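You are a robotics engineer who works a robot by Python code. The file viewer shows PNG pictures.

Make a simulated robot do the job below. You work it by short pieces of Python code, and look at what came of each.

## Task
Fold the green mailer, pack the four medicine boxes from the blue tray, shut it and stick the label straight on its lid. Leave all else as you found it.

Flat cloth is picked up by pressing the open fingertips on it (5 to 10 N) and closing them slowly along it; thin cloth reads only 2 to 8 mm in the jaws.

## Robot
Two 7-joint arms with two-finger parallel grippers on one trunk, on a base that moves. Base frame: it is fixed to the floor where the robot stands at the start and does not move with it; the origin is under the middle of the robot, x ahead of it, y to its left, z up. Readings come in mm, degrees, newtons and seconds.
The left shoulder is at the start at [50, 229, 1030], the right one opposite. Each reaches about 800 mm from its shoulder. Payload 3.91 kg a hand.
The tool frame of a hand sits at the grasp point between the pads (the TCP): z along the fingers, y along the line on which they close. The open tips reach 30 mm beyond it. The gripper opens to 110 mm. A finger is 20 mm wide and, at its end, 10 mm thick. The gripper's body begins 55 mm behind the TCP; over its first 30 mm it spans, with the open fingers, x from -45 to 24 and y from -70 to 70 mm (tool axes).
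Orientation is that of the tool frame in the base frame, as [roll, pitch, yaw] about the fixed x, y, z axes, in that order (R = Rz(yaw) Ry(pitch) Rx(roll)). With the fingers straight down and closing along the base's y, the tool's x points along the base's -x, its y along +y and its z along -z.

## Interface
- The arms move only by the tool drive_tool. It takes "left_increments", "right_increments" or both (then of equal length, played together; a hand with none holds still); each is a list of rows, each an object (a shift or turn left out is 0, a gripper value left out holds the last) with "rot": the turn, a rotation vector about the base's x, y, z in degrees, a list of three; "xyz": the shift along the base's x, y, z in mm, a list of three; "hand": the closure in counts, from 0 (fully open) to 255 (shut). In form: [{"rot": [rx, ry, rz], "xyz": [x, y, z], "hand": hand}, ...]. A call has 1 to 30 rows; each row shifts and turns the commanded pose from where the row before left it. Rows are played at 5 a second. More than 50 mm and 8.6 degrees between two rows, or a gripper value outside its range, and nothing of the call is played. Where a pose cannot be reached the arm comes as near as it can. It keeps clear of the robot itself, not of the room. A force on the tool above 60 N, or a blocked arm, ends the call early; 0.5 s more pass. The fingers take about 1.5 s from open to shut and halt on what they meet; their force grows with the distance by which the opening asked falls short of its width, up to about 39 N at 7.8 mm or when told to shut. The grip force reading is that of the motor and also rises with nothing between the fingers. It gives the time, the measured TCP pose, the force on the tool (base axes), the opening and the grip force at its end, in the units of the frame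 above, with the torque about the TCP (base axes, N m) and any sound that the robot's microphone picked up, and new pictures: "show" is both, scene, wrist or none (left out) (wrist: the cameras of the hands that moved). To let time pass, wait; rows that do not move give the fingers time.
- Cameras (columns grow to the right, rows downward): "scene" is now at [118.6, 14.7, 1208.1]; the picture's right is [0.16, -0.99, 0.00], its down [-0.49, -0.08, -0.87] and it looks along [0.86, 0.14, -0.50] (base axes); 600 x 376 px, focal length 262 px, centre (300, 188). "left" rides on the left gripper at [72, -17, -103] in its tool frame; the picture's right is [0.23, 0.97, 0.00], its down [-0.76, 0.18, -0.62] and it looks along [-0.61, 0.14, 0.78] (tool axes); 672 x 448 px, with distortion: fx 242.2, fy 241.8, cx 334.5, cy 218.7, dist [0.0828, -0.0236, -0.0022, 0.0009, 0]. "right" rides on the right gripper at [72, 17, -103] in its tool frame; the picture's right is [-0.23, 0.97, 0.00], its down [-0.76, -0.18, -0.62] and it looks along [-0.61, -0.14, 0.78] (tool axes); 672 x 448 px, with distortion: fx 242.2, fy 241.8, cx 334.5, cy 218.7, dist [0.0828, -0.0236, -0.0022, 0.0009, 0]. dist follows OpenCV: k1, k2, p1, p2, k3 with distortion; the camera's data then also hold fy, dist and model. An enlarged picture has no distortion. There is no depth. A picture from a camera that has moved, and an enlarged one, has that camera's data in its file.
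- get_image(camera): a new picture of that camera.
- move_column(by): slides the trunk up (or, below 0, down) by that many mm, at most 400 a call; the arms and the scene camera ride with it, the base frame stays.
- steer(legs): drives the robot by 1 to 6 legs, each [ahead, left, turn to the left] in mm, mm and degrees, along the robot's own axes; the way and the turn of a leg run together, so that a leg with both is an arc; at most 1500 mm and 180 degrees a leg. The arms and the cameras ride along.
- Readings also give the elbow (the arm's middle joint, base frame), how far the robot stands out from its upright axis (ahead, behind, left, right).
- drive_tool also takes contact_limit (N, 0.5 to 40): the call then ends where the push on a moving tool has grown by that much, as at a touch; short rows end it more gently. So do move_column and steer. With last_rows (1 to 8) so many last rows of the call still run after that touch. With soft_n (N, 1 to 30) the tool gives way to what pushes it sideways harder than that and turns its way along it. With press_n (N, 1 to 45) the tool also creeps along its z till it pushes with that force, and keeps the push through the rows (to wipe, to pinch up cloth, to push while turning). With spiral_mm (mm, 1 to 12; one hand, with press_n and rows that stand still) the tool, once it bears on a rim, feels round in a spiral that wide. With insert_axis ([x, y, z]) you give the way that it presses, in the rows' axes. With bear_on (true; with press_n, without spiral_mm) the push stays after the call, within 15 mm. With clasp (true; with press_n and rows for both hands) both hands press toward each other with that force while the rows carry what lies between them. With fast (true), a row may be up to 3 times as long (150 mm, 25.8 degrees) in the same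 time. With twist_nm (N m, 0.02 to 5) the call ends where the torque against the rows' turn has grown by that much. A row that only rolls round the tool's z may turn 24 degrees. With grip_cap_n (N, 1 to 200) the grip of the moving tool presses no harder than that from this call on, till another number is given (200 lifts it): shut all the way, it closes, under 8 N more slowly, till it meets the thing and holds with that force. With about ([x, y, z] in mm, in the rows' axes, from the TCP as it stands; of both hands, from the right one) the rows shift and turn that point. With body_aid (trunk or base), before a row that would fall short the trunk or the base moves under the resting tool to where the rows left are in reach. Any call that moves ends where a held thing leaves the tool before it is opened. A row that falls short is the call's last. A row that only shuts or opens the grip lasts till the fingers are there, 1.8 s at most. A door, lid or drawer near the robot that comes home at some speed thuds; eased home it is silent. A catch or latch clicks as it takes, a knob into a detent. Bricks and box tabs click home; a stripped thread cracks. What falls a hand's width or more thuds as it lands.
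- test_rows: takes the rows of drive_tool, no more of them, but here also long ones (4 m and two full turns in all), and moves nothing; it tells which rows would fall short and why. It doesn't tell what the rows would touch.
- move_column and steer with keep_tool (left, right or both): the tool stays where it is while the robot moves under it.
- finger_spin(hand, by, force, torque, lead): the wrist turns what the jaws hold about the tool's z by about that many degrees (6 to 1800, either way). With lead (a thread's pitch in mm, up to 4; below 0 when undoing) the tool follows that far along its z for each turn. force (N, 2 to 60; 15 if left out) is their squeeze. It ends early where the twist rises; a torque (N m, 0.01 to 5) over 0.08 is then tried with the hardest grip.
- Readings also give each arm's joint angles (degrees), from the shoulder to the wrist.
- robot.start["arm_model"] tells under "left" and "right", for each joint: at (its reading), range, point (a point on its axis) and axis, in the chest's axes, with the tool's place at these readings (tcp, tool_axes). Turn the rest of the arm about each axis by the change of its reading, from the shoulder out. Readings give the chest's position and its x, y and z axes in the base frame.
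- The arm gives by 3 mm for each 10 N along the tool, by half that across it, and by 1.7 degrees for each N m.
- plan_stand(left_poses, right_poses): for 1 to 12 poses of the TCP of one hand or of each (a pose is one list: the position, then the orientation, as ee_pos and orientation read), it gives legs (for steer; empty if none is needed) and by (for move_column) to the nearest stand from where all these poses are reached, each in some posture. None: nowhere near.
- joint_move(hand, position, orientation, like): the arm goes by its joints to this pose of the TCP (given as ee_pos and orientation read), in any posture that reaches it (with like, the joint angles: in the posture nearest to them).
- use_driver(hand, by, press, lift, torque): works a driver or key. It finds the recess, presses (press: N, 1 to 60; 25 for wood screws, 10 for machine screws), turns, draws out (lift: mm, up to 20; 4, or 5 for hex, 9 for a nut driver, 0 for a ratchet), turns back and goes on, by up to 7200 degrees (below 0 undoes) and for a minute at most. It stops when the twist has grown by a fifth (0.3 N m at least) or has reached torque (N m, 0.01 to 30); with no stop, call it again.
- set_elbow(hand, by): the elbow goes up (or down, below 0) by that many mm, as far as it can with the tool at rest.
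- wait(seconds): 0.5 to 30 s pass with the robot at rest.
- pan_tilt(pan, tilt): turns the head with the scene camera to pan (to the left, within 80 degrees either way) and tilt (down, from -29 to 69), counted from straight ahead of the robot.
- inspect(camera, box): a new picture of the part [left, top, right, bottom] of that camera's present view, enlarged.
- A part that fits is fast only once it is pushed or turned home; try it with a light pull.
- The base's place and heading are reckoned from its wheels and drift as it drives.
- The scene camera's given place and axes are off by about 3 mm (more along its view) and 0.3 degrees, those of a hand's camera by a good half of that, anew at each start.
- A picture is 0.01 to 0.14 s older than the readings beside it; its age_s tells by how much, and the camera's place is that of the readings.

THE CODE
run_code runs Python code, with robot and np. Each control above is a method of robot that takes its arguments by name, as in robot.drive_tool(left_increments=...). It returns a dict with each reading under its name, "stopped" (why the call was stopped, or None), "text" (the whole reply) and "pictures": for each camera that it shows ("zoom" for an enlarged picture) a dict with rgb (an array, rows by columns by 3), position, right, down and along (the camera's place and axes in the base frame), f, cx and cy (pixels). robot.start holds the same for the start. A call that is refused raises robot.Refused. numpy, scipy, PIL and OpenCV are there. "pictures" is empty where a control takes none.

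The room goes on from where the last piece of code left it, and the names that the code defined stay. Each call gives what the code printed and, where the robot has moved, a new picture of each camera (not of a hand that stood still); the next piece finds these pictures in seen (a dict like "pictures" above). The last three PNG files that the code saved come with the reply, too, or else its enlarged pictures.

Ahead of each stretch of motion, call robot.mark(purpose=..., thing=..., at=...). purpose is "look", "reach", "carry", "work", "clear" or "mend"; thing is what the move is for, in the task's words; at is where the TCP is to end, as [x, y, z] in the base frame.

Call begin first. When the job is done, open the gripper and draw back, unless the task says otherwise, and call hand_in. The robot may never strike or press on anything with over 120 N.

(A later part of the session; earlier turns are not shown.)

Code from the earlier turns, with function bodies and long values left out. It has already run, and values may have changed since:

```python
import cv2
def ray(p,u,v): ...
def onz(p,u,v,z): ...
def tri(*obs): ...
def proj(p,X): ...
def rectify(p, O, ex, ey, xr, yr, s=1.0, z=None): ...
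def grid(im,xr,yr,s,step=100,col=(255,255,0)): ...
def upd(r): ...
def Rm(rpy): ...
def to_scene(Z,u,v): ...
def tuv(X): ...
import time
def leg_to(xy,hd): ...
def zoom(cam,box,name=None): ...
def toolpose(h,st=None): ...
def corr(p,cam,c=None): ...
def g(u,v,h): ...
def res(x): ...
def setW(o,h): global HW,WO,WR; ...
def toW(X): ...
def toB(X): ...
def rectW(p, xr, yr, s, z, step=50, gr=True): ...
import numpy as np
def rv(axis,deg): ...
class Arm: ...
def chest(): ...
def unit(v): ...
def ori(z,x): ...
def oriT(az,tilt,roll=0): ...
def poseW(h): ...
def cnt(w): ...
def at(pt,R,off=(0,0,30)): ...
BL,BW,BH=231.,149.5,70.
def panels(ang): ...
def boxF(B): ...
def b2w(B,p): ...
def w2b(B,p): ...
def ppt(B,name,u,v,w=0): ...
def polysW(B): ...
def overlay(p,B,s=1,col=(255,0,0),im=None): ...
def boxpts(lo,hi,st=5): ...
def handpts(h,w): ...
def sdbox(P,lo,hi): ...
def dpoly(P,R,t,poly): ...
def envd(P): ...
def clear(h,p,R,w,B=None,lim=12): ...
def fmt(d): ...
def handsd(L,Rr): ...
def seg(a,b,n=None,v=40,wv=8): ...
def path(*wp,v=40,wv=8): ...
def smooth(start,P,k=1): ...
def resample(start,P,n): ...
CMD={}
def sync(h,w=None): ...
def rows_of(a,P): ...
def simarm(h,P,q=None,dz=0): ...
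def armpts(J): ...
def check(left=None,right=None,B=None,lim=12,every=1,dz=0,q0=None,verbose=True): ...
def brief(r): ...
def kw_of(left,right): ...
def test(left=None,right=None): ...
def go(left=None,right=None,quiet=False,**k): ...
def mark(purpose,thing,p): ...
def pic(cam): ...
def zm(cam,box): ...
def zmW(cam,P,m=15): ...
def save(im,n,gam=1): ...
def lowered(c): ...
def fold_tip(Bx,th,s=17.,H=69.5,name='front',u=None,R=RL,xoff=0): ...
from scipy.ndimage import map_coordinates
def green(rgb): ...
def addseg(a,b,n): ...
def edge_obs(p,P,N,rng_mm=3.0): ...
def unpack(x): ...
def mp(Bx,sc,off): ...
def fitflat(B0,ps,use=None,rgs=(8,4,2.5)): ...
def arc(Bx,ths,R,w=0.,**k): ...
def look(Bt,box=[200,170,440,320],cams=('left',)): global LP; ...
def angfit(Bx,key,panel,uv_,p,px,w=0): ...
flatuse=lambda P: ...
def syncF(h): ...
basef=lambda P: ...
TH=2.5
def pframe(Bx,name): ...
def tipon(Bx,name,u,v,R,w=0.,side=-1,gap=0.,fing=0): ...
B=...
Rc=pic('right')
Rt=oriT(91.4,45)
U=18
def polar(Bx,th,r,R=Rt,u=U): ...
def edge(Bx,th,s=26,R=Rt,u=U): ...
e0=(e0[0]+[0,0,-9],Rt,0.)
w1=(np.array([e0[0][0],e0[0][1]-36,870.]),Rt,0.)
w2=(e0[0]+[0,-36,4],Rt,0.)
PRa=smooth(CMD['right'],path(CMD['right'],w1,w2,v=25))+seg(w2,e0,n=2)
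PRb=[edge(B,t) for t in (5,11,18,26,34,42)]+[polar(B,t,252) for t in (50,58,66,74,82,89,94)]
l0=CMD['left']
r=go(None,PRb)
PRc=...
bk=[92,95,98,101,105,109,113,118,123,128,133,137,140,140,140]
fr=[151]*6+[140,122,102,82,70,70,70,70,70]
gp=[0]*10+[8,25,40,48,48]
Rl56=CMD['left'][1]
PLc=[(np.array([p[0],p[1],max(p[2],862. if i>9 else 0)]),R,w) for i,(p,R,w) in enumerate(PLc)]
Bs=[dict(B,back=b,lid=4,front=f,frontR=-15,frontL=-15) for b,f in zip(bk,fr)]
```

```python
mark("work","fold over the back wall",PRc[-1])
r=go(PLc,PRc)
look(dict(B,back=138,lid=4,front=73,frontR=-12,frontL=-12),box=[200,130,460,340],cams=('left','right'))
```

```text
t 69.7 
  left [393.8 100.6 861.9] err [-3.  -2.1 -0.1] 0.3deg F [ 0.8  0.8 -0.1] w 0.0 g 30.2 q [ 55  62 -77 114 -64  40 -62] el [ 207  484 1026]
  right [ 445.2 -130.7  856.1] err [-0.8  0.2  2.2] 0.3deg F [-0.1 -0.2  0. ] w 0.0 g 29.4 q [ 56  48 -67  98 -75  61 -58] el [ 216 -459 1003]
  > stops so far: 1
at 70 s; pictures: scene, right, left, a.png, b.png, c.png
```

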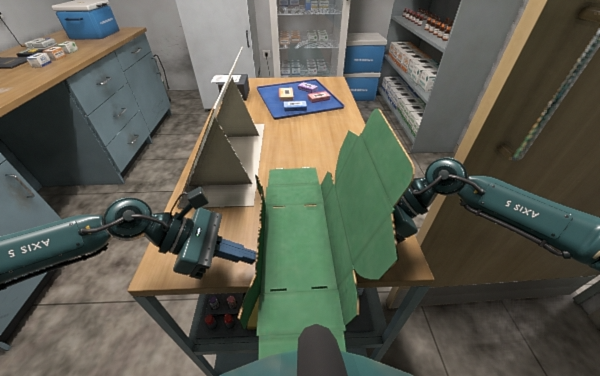

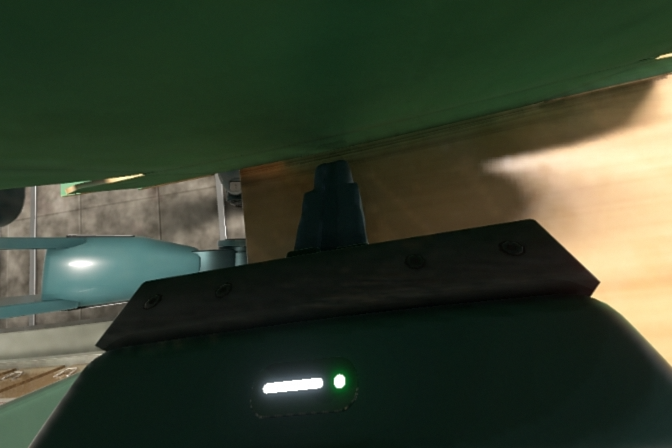

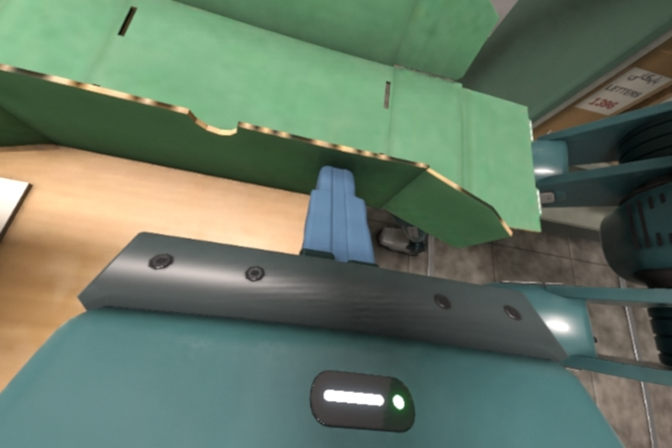

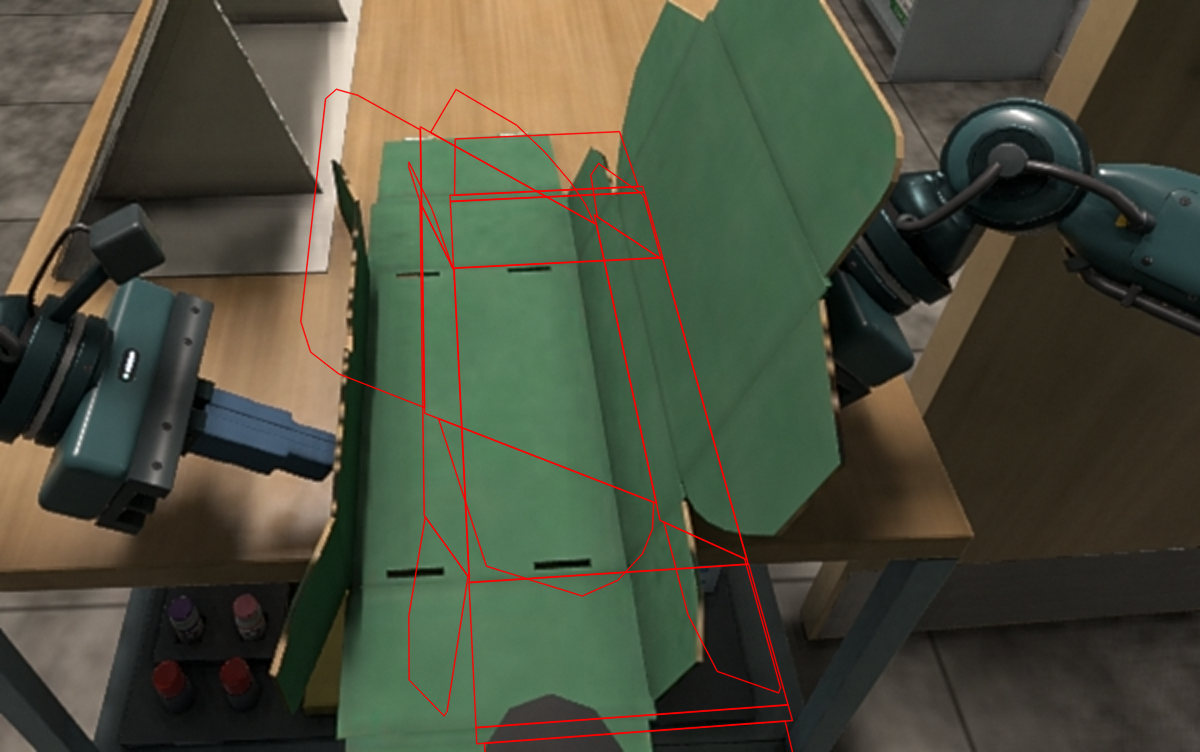

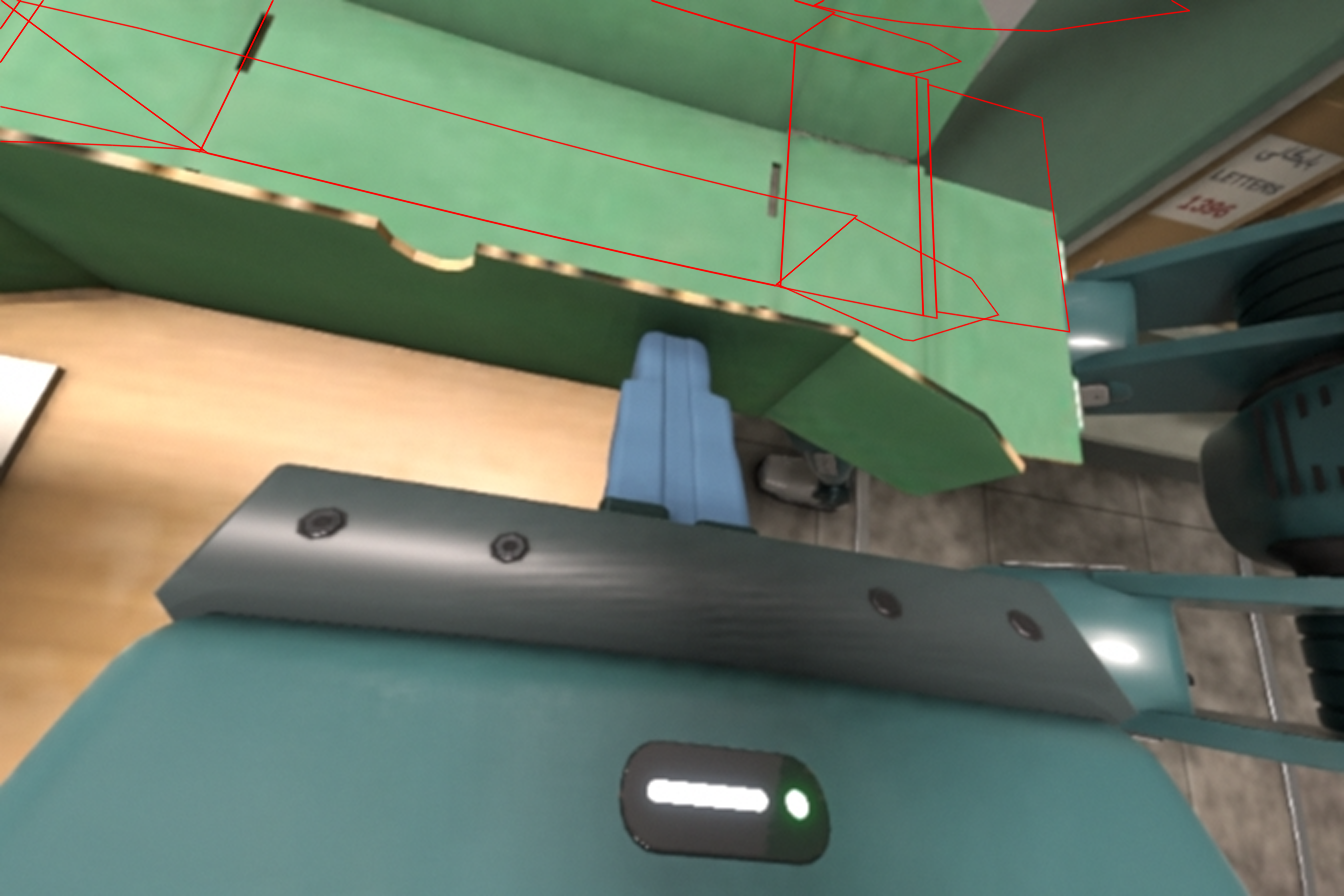

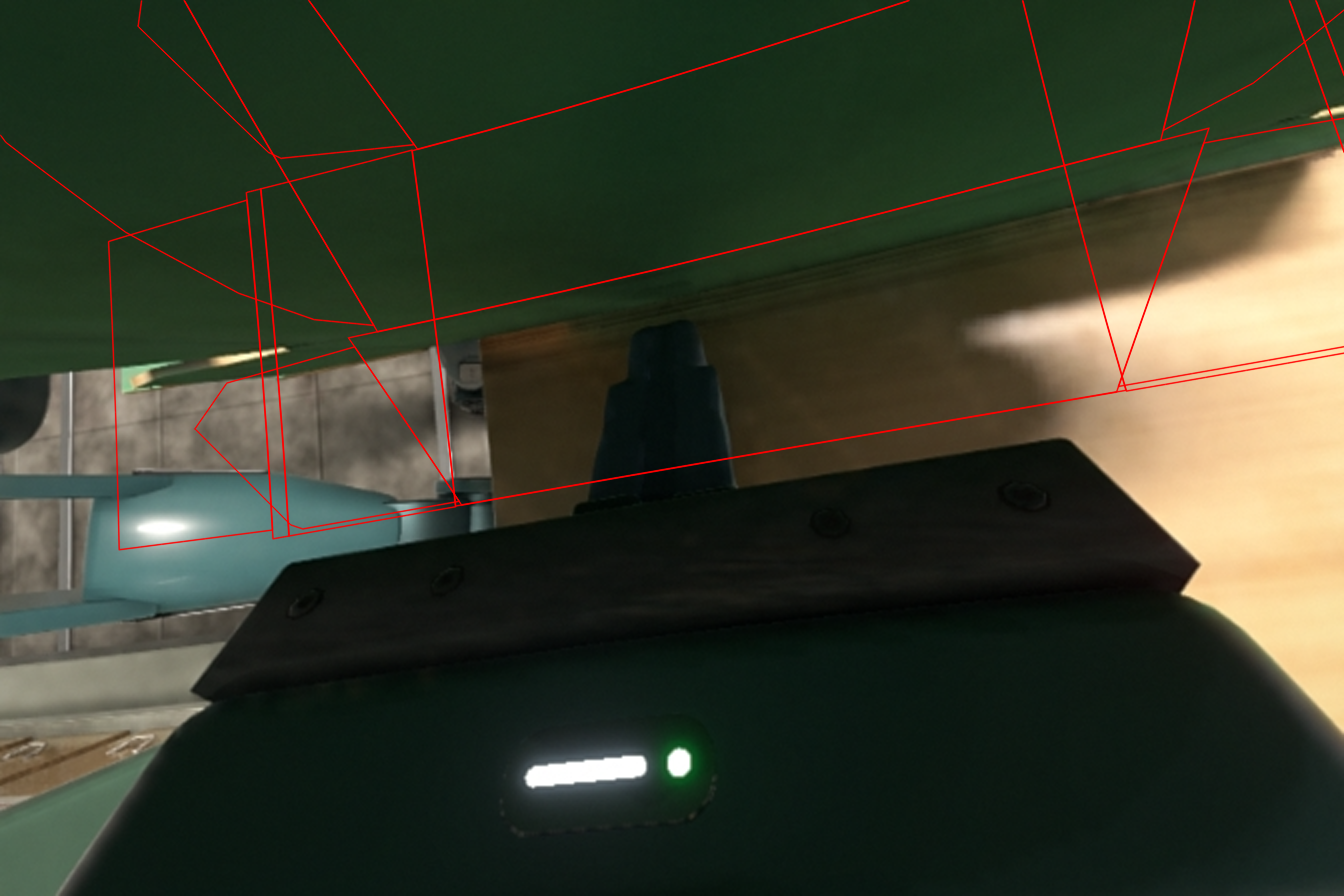

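```python
open('/workdir/lib3.py','w').write('''
def edge_samples(Bx,only=None,st=9.):
    Rb,tb=boxF(Bx);P=[];T=[];Wt=[]
    pn=panels(Bx)
    for k,((R,t),poly) in pn.items():
        if only is not None and k not in only: continue
        if k.startswith('spine'): continue
        V=np.array(poly,float);n=len(V)
        for i in range(n):
            a,b=V[i],V[(i+1)%n];L=np.linalg.norm(b-a)
            if L<8: continue
            crease=(i==0) or k in('base','lid') or (k in('front','back') and (i!=2 or k=='back')) or (k.startswith('side') and i==2)
            m=max(1,int(L/st));s=(np.arange(m)+.5)/m
            Q=np.c_[a+(b-a)*s[:,None],np.full(m,0. if crease else -1.0)]
            P.append(Q@R.T+t);T.append(np.tile(R@np.r_[(b-a)/L,0],(m,1)));Wt.append(np.full(m,0.25 if crease else 1.))
        if k=='base':
            for sx in (-1,1):
                for cy in (-39,39):
                    for xx in (107.5,111.5):
                        Q=np.array([[sx*xx,cy+d,0] for d in (-11,-4,4,11)]);P.append(Q);T.append(np.tile([0,1.,0],(4,1)));Wt.append(np.full(4,1.5))
                    for d in (-15,15):
                        P.append(np.array([[sx*109.5,cy+d,0]]));T.append(np.array([[1.,0,0]]));Wt.append(np.array([4.]))
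    return np.vstack(P)@Rb.T+tb,np.vstack(T)@Rb.T,np.concatenate(Wt)
def visible(Bx,P,o):
    ok=np.ones(len(P),bool);Pb=w2b(Bx,P);ob=w2b(Bx,o)
    for k,((R,t),poly) in panels(Bx).items():
        a=(ob-t)@R;Q=(Pb-t)@R;den=(a[2]-Q[:,2]);den=np.where(np.abs(den)<1e-6,1e-6,den);s=a[2]/den
        X=a[:2]+(Q[:,:2]-a[:2])*s[:,None];V=np.array(poly,float);E=np.roll(V,-1,0)-V;D=X[:,None]-V[None]
        cr=(E[None,:,0]*D[...,1]-E[None,:,1]*D[...,0])/np.linalg.norm(E,axis=1)
        ins=np.all(cr>=1.5,1)|np.all(cr<=-1.5,1);ok&=~(ins&(s>0)&(s<1)&(np.abs(Q[:,2])>3.5))
    return ok
def prep(p,sig):
    key=('g',sig)
    if key not in p:
        f=np.log(p['rgb'].astype(np.float32)+12);f=cv2.GaussianBlur(f,(0,0),0.8)
        gx=cv2.Sobel(f,cv2.CV_32F,1,0)/8;gy=cv2.Sobel(f,cv2.CV_32F,0,1)/8
        gm=green(cv2.GaussianBlur(np.ascontiguousarray(p['rgb']),(0,0),1.0))/(p['rgb'][...,1]+10.)
        near=cv2.dilate((gm>0.13).astype(np.uint8),np.ones((7,7),np.uint8)).astype(np.float32)
        J=[(a*b).sum(2) for a,b in((gx,gx),(gx,gy),(gy,gy))];m=np.sqrt(J[0]+J[2])+1e-6;s=np.minimum(m/0.12,1)/m**2*near
        p[key]=[cv2.GaussianBlur(j*s,(0,0),sig) for j in J]
    return p[key]
def score(Bx,ps,sig,only=None):
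    P,T,Wt=edge_samples(Bx,only);tot=0
    for p in ps:
        Pb=toB(P);d=Pb-p['position'];ok=(d@p['along']>0.5*np.linalg.norm(d,axis=1))&visible(Bx,P,toW(p['position']))
        if ok.sum()<1: continue
        u=proj(p,Pb[ok]);t=proj(p,toB(P[ok]+T[ok]))-u;t/=np.linalg.norm(t,axis=1)[:,None]+1e-9
        J=[map_coordinates(j,[u[:,1]-.5,u[:,0]-.5],order=1,cval=0) for j in prep(p,sig)]
        tot+=(Wt[ok]*np.maximum(0,(J[0]-J[2])*(t[:,1]**2-t[:,0]**2)-4*J[1]*t[:,0]*t[:,1])).sum()
    return tot
def affected(k):
    if k in('x','y','yaw','z'): return None
    if k=='front': return ['front']
    if k=='back': return ['back','backL','backR','lid','dustL','dustR']
    if k=='lid': return ['lid','dustL','dustR','tuck']
    if k[:4]=='side': return [k]
    if k[:4]=='roll': return ['inner'+k[-1]]
    return [k]
def autofit(Bx,ps,keys,rng=12,base=None,quiet=False):
    Bx=dict(Bx)
    for sig,f in ((3,1.),(2,.4),(1.2,.2),(1.2,.1)):
        for k in keys:
            r=(rng if k not in('yaw',) else rng/3)*f;only=affected(k) or base
            c=Bx.get(k,0.)+np.linspace(-r,r,13 if f==1 else 7);s=[score(dict(Bx,**{k:v}),ps,sig,only) for v in c]
            if max(s)>0: Bx[k]=round(float(c[int(np.argmax(s))]),2)
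    if not quiet: print({k:round(v,1) for k,v in Bx.items()})
    return Bx
def show(Bx,ps,name='a.png',s=1.25):
    ims=[overlay(p,Bx,s) for p in ps];H=max(i.shape[0] for i in ims)
    save(np.hstack([np.pad(i,((0,H-i.shape[0]),(0,0),(0,0))) for i in ims]),name,0.8)
''')
exec(open('/workdir/lib3.py').read())
ps=[LP['scene'],LP['left']]
B.update(y=-6,x=461,yaw=180,front=84,frontR=-25,frontL=-25,back=74,lid=-4)
t0=time.time()
B=autofit(B,ps,['y','x','yaw'],rng=8,base=['base','sideL','sideR','innerL'])
B=autofit(B,ps,['front','frontR','frontL','back','lid','backR','backL','tuck'],rng=12)
print(time.time()-t0);show(B,ps)
```

```text
{'x': 462.1, 'y': -6.0, 'z': 802.5, 'yaw': 180.7, 'front': 84, 'back': 74, 'frontR': -25, 'frontL': -25, 'lid': -4}
{'x': 462.1, 'y': -6.0, 'z': 802.5, 'yaw': 180.7, 'front': 92.4, 'back': 76.0, 'frontR': -20.6, 'frontL': -19.4, 'lid': -3.6, 'backR': 1.2, 'backL': 0.8, 'tuck': 2.0}
7.103026390075684
at 70 s; pictures: a.png
```

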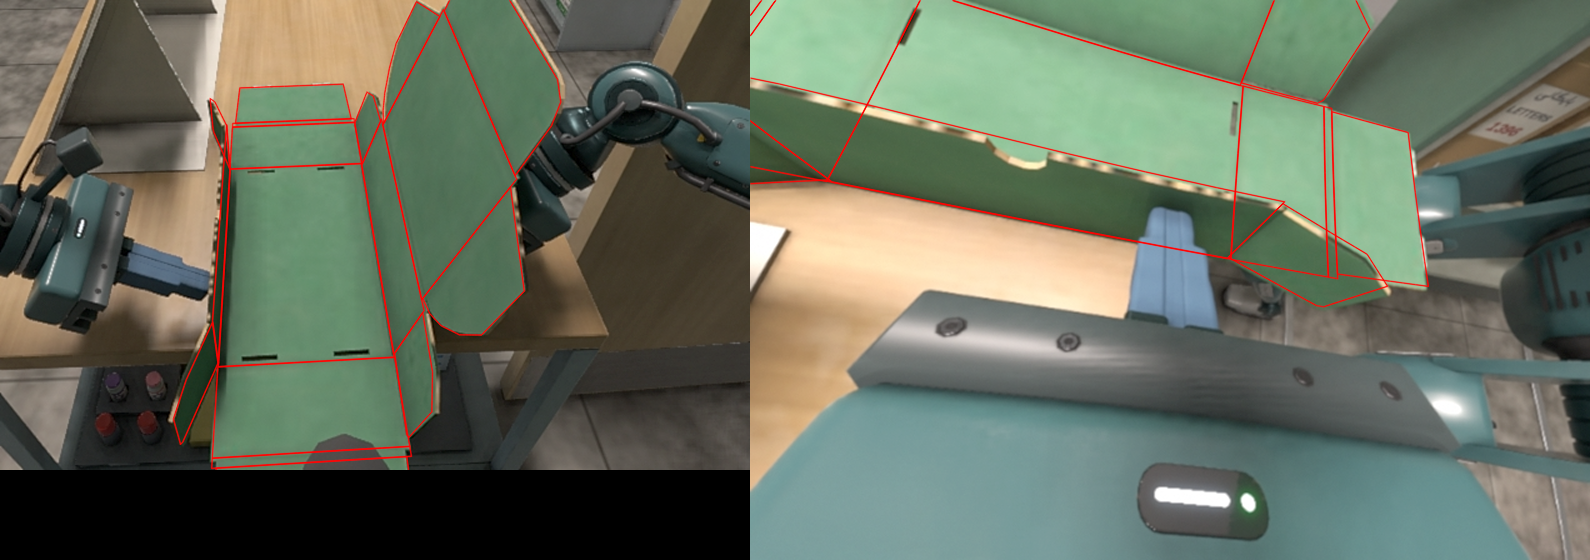

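```python
sync('left');sync('right')
Bt=dict(B,back=142,lid=3,front=88)
for az,tl_,u in ((-55,60,-98),(-65,62,-98),(-80,62,-90),(-89,62,-80)):
    P=tipon(Bt,'front',u,14,oriT(az,tl_));print(az);check([P],None,Bt,lim=25)
```

```text
-55
l 0 [348 101 831] q [  12   65  -53  134 -156   25   24] el [115 498 977]  f+:front=-0 cam:tuck=4 f-:front=5 f+:frontR=7 f-:table=7 f+:table=8 f+:base=11 f+:sideR=13 body:frontR=16 f-:base=16 f-:frontR=17 body:table=20 f-:sideR=22
-65
l 0 [352 103 830] q [  33   69  -73  129 -129   12    0] el [ 147  506 1015]  f+:front=-0 cam:tuck=1 f-:front=4 f+:frontR=6 f-:table=7 f+:table=7 f+:base=12 f+:sideR=13 f-:base=15 f-:frontR=16 body:table=16 f-:sideR=21 body:frontR=25
-80
l 0 [366 103 830] q [ 43  67 -77 119 -63  23 -67] el [ 172  499 1019]  cam:tuck=-1 f+:front=0 f-:front=2 f+:table=7 f-:table=7 f+:base=12 f+:frontR=13 f-:base=14 body:table=16 f+:sideR=19 f-:frontR=23
-89
l 0 [381 102 830] q [ 45  62 -74 111 -55  36 -77] el [ 189  487 1008]  cam:tuck=-1 f+:front=0 f-:front=0 f+:table=7 f-:table=7 f+:base=13 f-:base=13 body:table=16 f+:frontR=22
at 70 s; pictures: none, as the robot has not moved
```

```python
for az,tl_,ro,u in ((-65,62,25,-98),(-75,62,30,-100),(-80,62,40,-100),(-85,58,45,-100)):
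    P=tipon(Bt,'front',u,14,oriT(az,tl_,ro));print(az);check([P],None,Bt,lim=25)
```

```text
-65
l 0 [352 102 830] q [  33   69  -74  129 -130   12  -24] el [ 148  506 1015]  f+:front=0 f-:front=2 f+:frontR=3 f+:table=6 f-:table=8 f-:frontR=12 f+:base=12 f+:sideR=15 f-:base=16 cam:tuck=21 f-:sideR=24
-75
l 0 [354 102 830] q [ 41  69 -79 124 -76  16 -84] el [ 162  504 1023]  f-:front=0 f+:front=0 f+:frontR=1 f+:table=6 f-:frontR=8 f-:table=9 f+:base=12 f+:sideR=14 f-:base=14 cam:tuck=20 body:table=21 f-:sideR=22
-80
l 0 [356 103 830] q [  38   67  -73  121  -66   23 -105] el [ 163  501 1015]  f-:front=0 f+:front=2 f+:frontR=3 f+:table=5 f-:frontR=7 f-:table=9 f+:base=13 body:table=14 f+:sideR=15 f-:base=15 f-:sideR=22
-85
l 0 [359 103 832] q [  43   66  -74  119  -70   31 -107] el [ 175  497 1017]  f-:front=-0 f+:front=3 f+:table=4 f+:frontR=6 f-:frontR=6 f-:table=10 body:table=12 f+:base=15 f+:sideR=16 f-:base=16 f-:sideR=22
at 70 s; pictures: none, as the robot has not moved
```

```python
Pl=tipon(dict(B,front=86),'front',-98,17,oriT(-85,58,36),gap=0.5)
PL=seg(CMD['left'],(Pl[0]+[0,5,1],Pl[1],0.),n=5)+[Pl]
check(PL,None,dict(B,front=86),lim=6)
mark("mend","stop at the mailer's front wall",Pl)
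r=go(PL,None)
ps=[zm('scene',[200,130,460,340]),pic('left')]
B=autofit(B,ps,['y','x','yaw'],rng=6,base=['base','sideL','sideR','innerL'],quiet=True)
B=autofit(dict(B,front=85),ps,['front','frontR','frontL','back','lid'],rng=10);show(B,ps)
```

```text
l 0 [387 102 857] q [ 53  63 -76 115 -65  39 -69] el [ 199  489 1027]  f+:front=-1 f-:front=-1
l 1 [381 104 851] q [ 50  64 -76 116 -66  37 -76] el [ 193  492 1026]  f-:front=-0 f+:front=1
l 2 [374 106 846] q [ 48  65 -75 118 -67  35 -83] el [ 186  495 1025]  f-:front=2 f+:front=3
l 3 [367 108 841] q [ 46  66 -75 119 -67  33 -91] el [ 179  497 1023]  f-:front=3 f+:front=6
l 4 [361 110 836] q [ 44  67 -74 119 -67  31 -99] el [ 172  500 1022]  f-:front=5
l 5 [361 105 835] q [ 44  66 -75 119 -69  31 -98] el [ 176  497 1020]  f-:front=0 f+:front=3
t 71.2 
  left [362.9 104.9 835.7] err [2.1 0.3 1.1] 0.3deg F [-0.1  0.1  0. ] w 0.0 g 30.2 q [ 45  66 -76 119 -68  30 -98] el [ 176  499 1019]
  right [ 445.4 -130.7  856. ] err [ 0.1 -0.  -0.1] 0.1deg F [ 0.3 -0.2 -0.6] w 0.0 g 28.9 q [ 56  48 -67  98 -75  61 -58] el [ 216 -459 1003]
  > stops so far: 1
{'x': 461.5, 'y': -1.2, 'z': 802.5, 'yaw': 181.2, 'front': 92.7, 'back': 73.3, 'frontR': -21.9, 'frontL': -19.4, 'lid': -1.3, 'backR': 1.2, 'backL': 0.8, 'tuck': 2.0}
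at 71 s; pictures: scene, left, a.png
```

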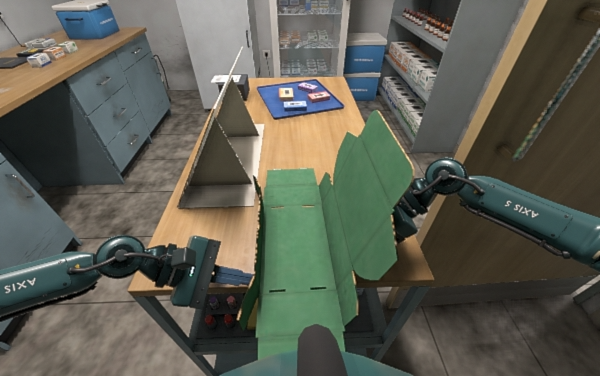

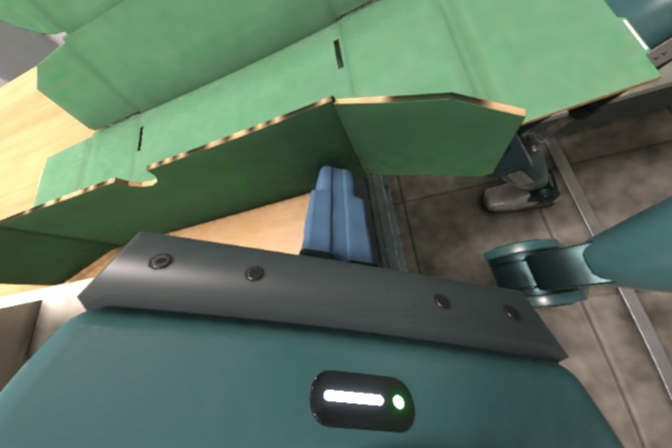

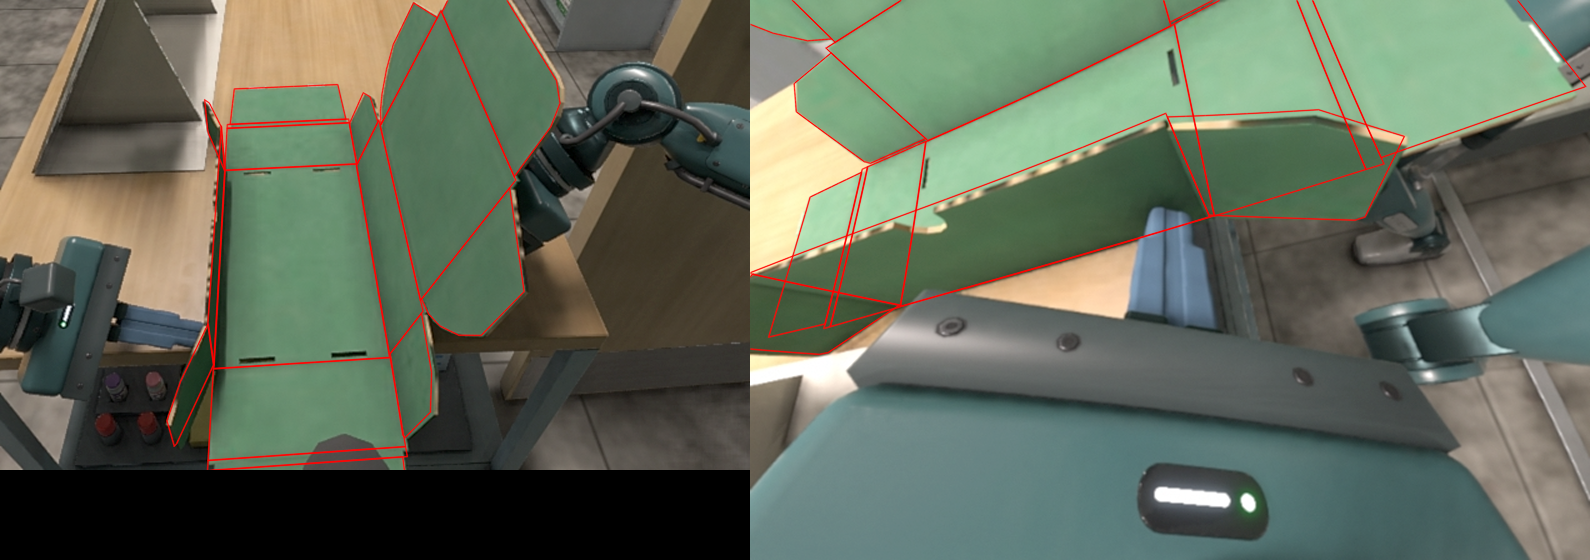

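```python
B['front']=91.;sync('right');sync('left')
Rt=oriT(91.2,45)
PR=[polar(B,t,54,R=Rt,u=u) for t,u in [(72,30),(82,48),(92,52),(102,52),(112,52),(122,52),(131,52),(138,52),(142,52),(142,52),(142,52)]]
check(None,PR[-1:],dict(B,back=141),lim=15)
mark("work","fold over the back wall",PR[-1])
r=go(None,PR)
ps=[zm('scene',[190,130,450,340]),pic('left'),pic('right')]
B=autofit(dict(B,back=138,lid=3),ps,['back','y','x','yaw','lid','backR','backL'],rng=6);show(B,[ps[0],ps[2]])
```

```text
r 0 [411 -64 852] q [ 56  43 -72 106 -85  55 -44] el [ 232 -438  991]  f+:back=-1 f-:back=-1
t 73.5 
  left [363.5 104.  836.1] err [ 0.6 -0.8  0.4] 0.1deg F [0.8 2.9 0.2] w 0.0 g 30.4 q [ 45  66 -76 119 -68  31 -98] el [ 179  500 1020]
  right [410.  -67.5 851. ] err [-0.8 -3.2 -0.9] 0.5deg F [-1.  -4.7  1.3] w 0.0 g 29.1 q [ 55  44 -71 106 -85  55 -45] el [ 228 -438  990]
  > left_mean force: [-1.65, 3.0, 0.6]
  > right_mean force: [2.84, -3.61, 1.12]
  > stops so far: 1
{'x': 462.1, 'y': -8.4, 'z': 802.5, 'yaw': 180.9, 'front': 91.0, 'back': 130.2, 'frontR': -21.9, 'frontL': -19.4, 'lid': 5.4, 'backR': 7.8, 'backL': -3.8, 'tuck': 2.0}
at 74 s; pictures: scene, right, a.png
```

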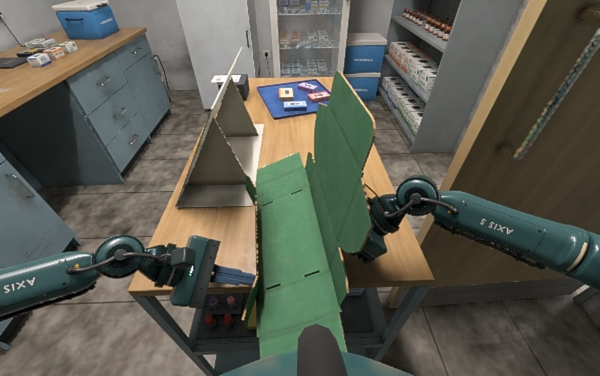

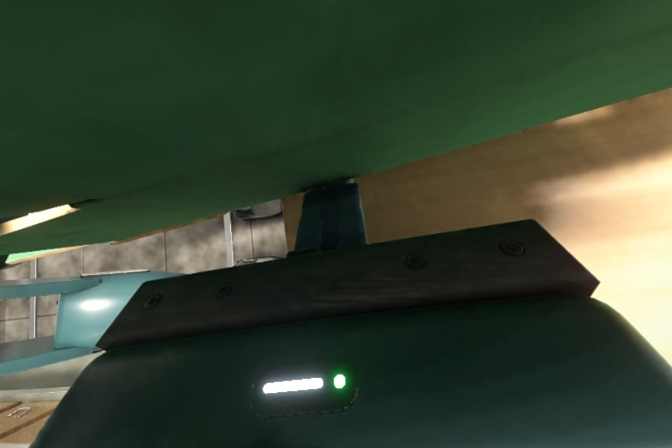

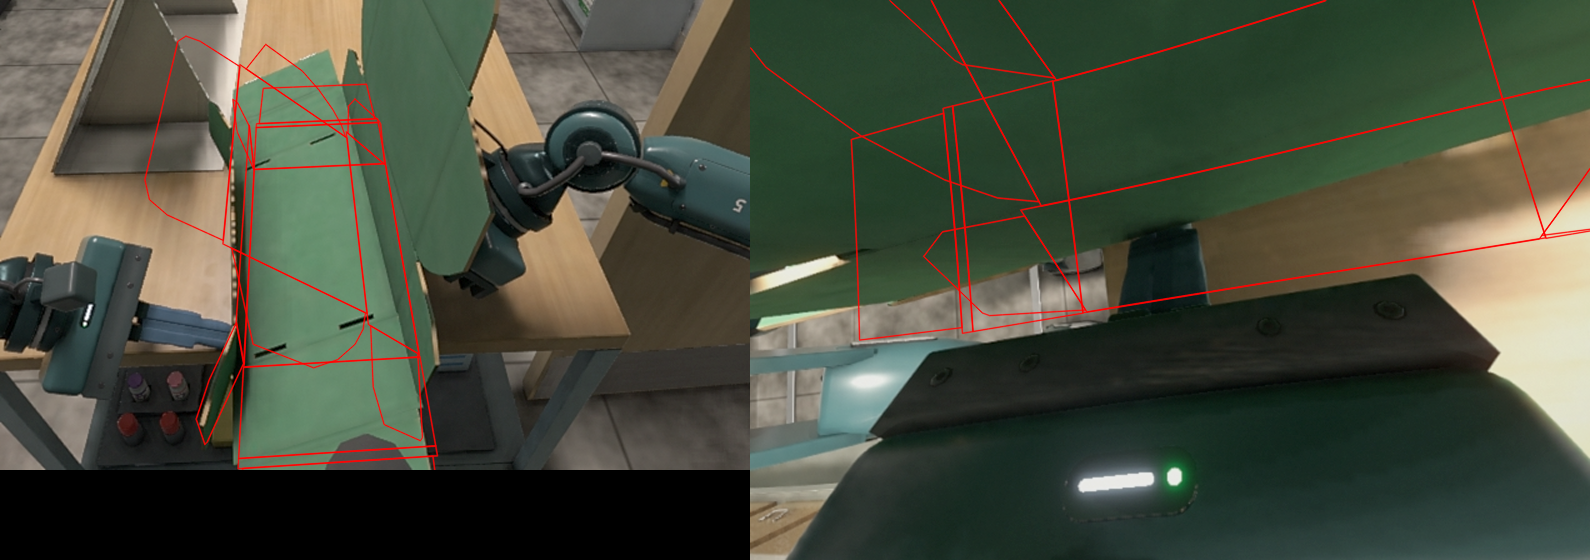

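```python
B.update(x=461.5,y=-1.,yaw=181.2,back=56,lid=0,backR=0,backL=0)
R76=oriT(91.2,75)
e=tipon(dict(B,back=56),'back',52,52,R76,gap=6)
c0=sync('right');m=(c0[0]+[0,-42,2],oriT(91.2,52),0.)
PR=seg(c0,m,n=4)+seg(m,e,n=5)
check(None,PR[3:],B,lim=15,every=2)
mark("mend","mailer back wall",e)
r=go(None,PR)
ps=[zm('scene',[200,130,460,340]),pic('left')]
B=autofit(B,ps,['y','x','yaw'],rng=8,base=['base','sideL','sideR','innerL'],quiet=True)
B=autofit(B,ps,['front','frontR','frontL','back','lid'],rng=10);show(B,ps)
```

```text
r 0 [ 410 -110  853] q [ 50  50 -66 105 -73  54 -59] el [ 195 -466  989]  f+:back=-1 f-:back=-1 f-:lid=-1 f+:lid=-1 wrist:tuck=-1 body:lid=-1 body:dustR=-1 cam:lid=-0 wrist:lid=-0 arm:tuck=5 cam:tuck=6 arm:lid=9 wrist:dustR=11
r 1 [ 410 -117  851] q [ 46  51 -63 103 -67  54 -66] el [ 185 -469  983]  f+:back=-1 f-:back=-1 cam:lid=-1 f-:lid=-1 f+:lid=-1 cam:tuck=-0 body:lid=3 body:dustR=3 wrist:lid=4 wrist:tuck=12
r 2 [ 411 -125  850] q [ 43  52 -61 101 -61  54 -73] el [ 175 -470  976]  f+:back=-1 f-:back=-1 cam:tuck=0 cam:lid=0 f+:lid=2 f-:lid=2
r 3 [ 412 -133  848] q [ 40  52 -58  98 -55  55 -80] el [ 167 -470  968]  cam:tuck=-1 f+:back=-1 f-:back=-1 cam:lid=-1 f+:lid=7 f-:lid=7
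r 4 [ 412 -140  846] q [ 36  51 -56  96 -50  57 -86] el [ 160 -469  960]  cam:lid=-1 f+:back=0 f-:back=0 cam:tuck=2 f+:lid=10 f-:lid=10
r 5 [ 413 -148  845] q [ 34  51 -53  93 -45  59 -92] el [ 154 -466  952]  f+:back=6 f-:back=6 cam:lid=12 f+:lid=13 f-:lid=13 cam:tuck=13
t 75.7 
  left [362.3 104.4 835.8] err [-0.5 -0.5  0.1] 0.2deg F [1.1 0.7 0.5] w 0.0 g 30.4 q [ 45  66 -76 119 -68  31 -98] el [ 177  498 1023]
  right [ 413.6 -147.5  844.7] err [1.  0.4 0.1] 0.5deg F [-0.5 -1.2  0.3] w 0.0 g 28.9 q [ 34  51 -53  93 -45  59 -92] el [ 152 -465  953]
  > stops so far: 1
{'x': 463.4, 'y': 4.1, 'z': 802.5, 'yaw': 184.9, 'front': 94.0, 'back': 49.0, 'frontR': -21.3, 'frontL': -18.7, 'lid': -1.3, 'backR': 0, 'backL': 0, 'tuck': 2.0}
at 76 s; pictures: scene, right, a.png
```

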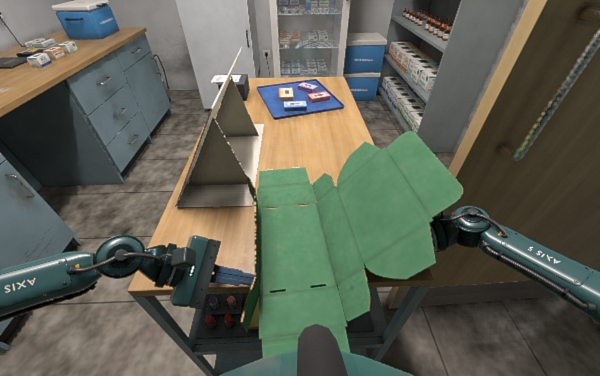

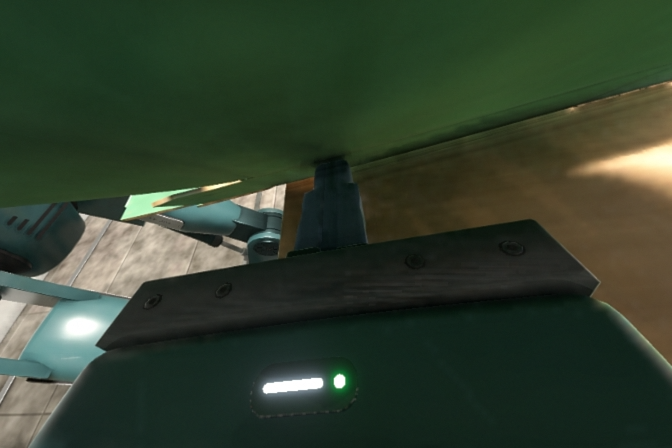

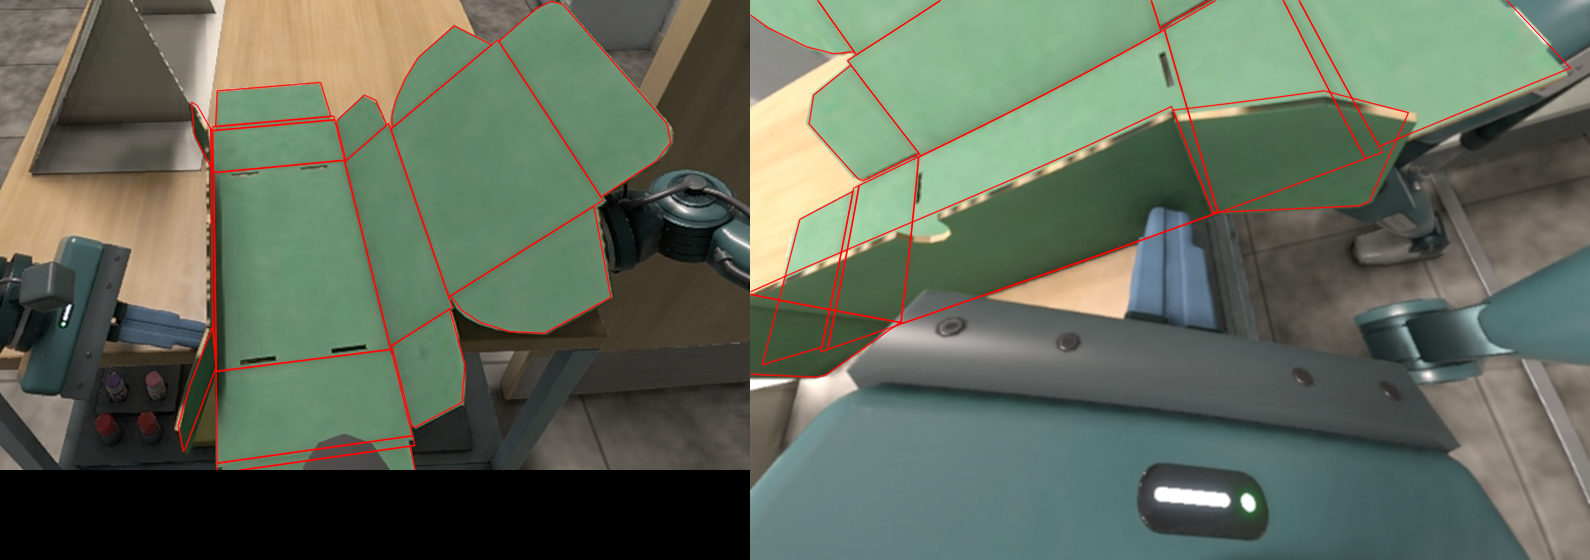

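```python
c0=sync('right');t=w2b(B,c0[0]+c0[1]@[10,0,30]);print(t,np.hypot(t[1]-BW/2,t[2]),np.degrees(np.arctan2(t[2],t[1]-BW/2)))
print(w2b(B,CMD['left'][0]+CMD['left'][1]@[0,0,30]))
sch=[(49,75,64),(50,75,80),(56,75,90),(64,74,90),(73,72,90),(82,69,90),(91,66,90),(100,62,90)]
PR=[polar(B,t,57,R=oriT(94.9,tl_),u=u) for t,tl_,u in sch]
check(None,PR,[dict(B,back=s_[0]) for s_ in sch],lim=10)
mark("work","fold over the back wall",PR[-1])
r=go(None,PR)
ps=[zm('scene',[190,130,450,340]),pic('left')]
B=autofit(dict(B,back=98),ps,['y','x','yaw'],rng=6,base=['base','sideL','sideR','innerL'],quiet=True)
B=autofit(B,ps,['back','lid'],rng=10);show(B,ps)
```

```text
[ 60.4 115.2  44. ] 59.764396680330634 47.3916666029347
[ 91.3 -83.6  17.3]
r 0 [ 412 -147  842] q [ 35  49 -54  90 -45  64 -93] el [ 164 -460  950]  cam:tuck=-1 cam:lid=-1 f-:back=0 f+:back=1 f-:lid=8 f+:lid=8
r 1 [ 396 -147  843] q [ 33  51 -54  93 -45  62 -93] el [ 152 -468  953]  cam:lid=-0 cam:tuck=-0 f-:back=0 f+:back=1 f-:lid=8 f+:lid=8
r 2 [ 386 -143  846] q [ 32  53 -54  97 -45  60 -93] el [ 146 -473  956]  f-:back=0 f+:back=1 cam:lid=3 cam:tuck=6 f-:lid=9 f+:lid=9
r 3 [ 385 -137  851] q [ 33  53 -55  98 -46  59 -90] el [ 149 -473  958]  f-:back=0 f+:back=1
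r 4 [ 384 -129  856] q [ 35  53 -56 100 -49  57 -87] el [ 153 -474  962]  f-:back=0 f+:back=0
r 5 [ 384 -120  860] q [ 38  53 -58 103 -53  55 -82] el [ 159 -474  967]  f-:back=0 f+:back=0
r 6 [ 383 -111  863] q [ 40  53 -60 105 -57  54 -77] el [ 166 -473  972]  f-:back=0 f+:back=0
r 7 [ 382 -102  864] q [ 44  52 -62 107 -62  53 -71] el [ 176 -472  978]  f-:back=0 f+:back=0
t 77.8 
  left [362.3 104.9 835.8] err [-0.6  0.   0.1] 0.1deg F [-0.4  2.1 -0.4] w 0.0 g 30.2 q [ 45  66 -76 119 -68  31 -98] el [ 178  500 1021]
  right [ 381.7 -101.7  864.2] err [-0.5  0.2 -0.1] 0.4deg F [-0.1 -0.9 -1.7] w 0.0 g 28.8 q [ 44  52 -62 107 -63  53 -70] el [ 177 -473  978]
  > stops so far: 1
{'x': 473.6, 'y': 0.7, 'z': 802.5, 'yaw': 185.5, 'front': 94.0, 'back': 103.3, 'frontR': -21.3, 'frontL': -18.7, 'lid': -0.7, 'backR': 0, 'backL': 0, 'tuck': 2.0}
at 78 s; pictures: scene, right, a.png
```

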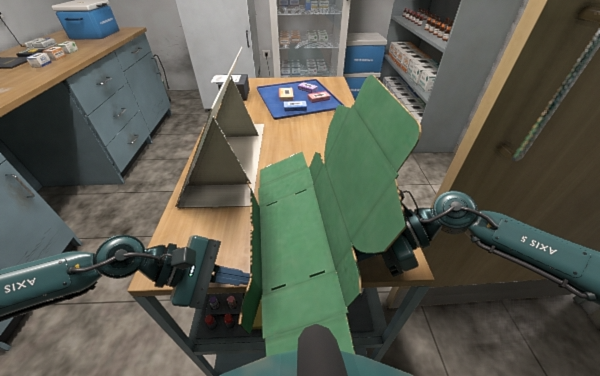

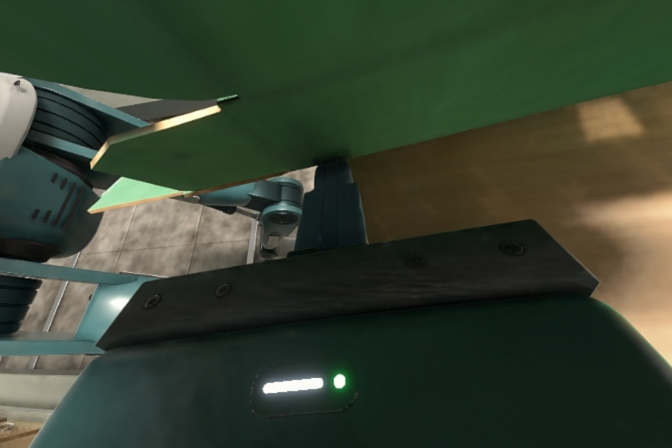

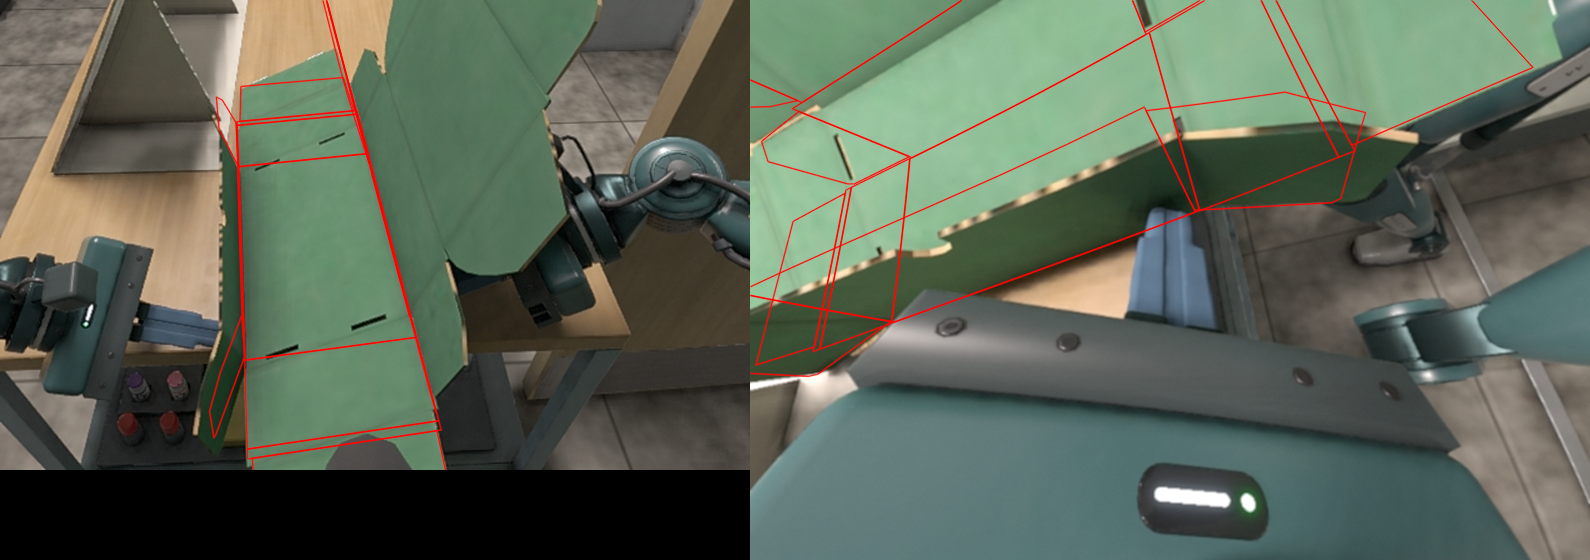

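```python
B.update(x=465,y=3.,yaw=185.2,back=50,lid=-1,front=91)
sync('right');sync('left')
PR=[polar(B,t,57,R=oriT(94.9,tl_),u=86) for t,tl_ in [(88,66),(76,70),(64,73),(54,75),(48,75)]]
Rh=oriT(-85,52,36)
Pl=tipon(B,'front',-86,46,Rh,gap=3)
PL=[CMD['left']]*3+[(CMD['left'][0]+[4,6,8],CMD['left'][1],0.)];PL+=seg(PL[-1],Pl,n=2)
for f,bk_ in ((150,138),(120,141)):
    Bt=dict(B,front=f,back=bk_,lid=3,frontR=-35);check([tipon(Bt,'front',-86,46,Rh)],None,Bt,lim=25)
mark("mend","hold the mailer down",Pl)
r=go(PL,PR)
ps=[zm('scene',[200,130,460,340]),pic('left')]
B=autofit(B,ps,['y','x','yaw'],rng=9,base=['base','sideL','sideR','innerL'],quiet=True)
B=autofit(B,ps,['front','frontR','frontL','back','lid'],rng=8);show(B,ps)
```

```text
l 0 [374  57 850] q [ 56  57 -82 121 -89  34 -70] el [ 226  470 1019]  f+:front=0 body:tuck=0 body:lid=1 cam:tuck=2 f-:front=2 wrist:tuck=3 cam:lid=11 f+:frontR=13 cam:dustR=18 f+:base=18 arm:tuck=20 f+:table=21 f-:frontR=22 f-:base=23
l 0 [372  74 863] q [ 56  61 -80 122 -85  35 -73] el [ 213  481 1029]  body:tuck=-1 cam:tuck=-1 body:lid=-0 f-:front=0 wrist:tuck=1 f+:front=1 f+:frontR=12 f-:frontR=20 body:dustR=22 arm:tuck=28
t 79.5 
  left [369.3 105.3 865.6] err [-0.  -0.4 -1.6] 0.3deg F [-0.3  0.3  0.2] w 0.0 g 30.0 q [ 53  67 -76 123 -77  37 -83] el [ 189  499 1043]
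  right [ 392.4 -148.8  841.6] err [-0.1  1.7  0.3] 0.1deg F [-0.2 -0.7  0.3] w 0.0 g 28.9 q [ 32  52 -53  94 -45  62 -94] el [ 148 -470  955]
  > stops so far: 1
{'x': 466.2, 'y': 6.9, 'z': 802.5, 'yaw': 184.3, 'front': 96.1, 'back': 47.3, 'frontR': -20.2, 'frontL': -18.5, 'lid': -1.8, 'backR': 0, 'backL': 0, 'tuck': 2.0}
at 79 s; pictures: scene, right, left, a.png
```

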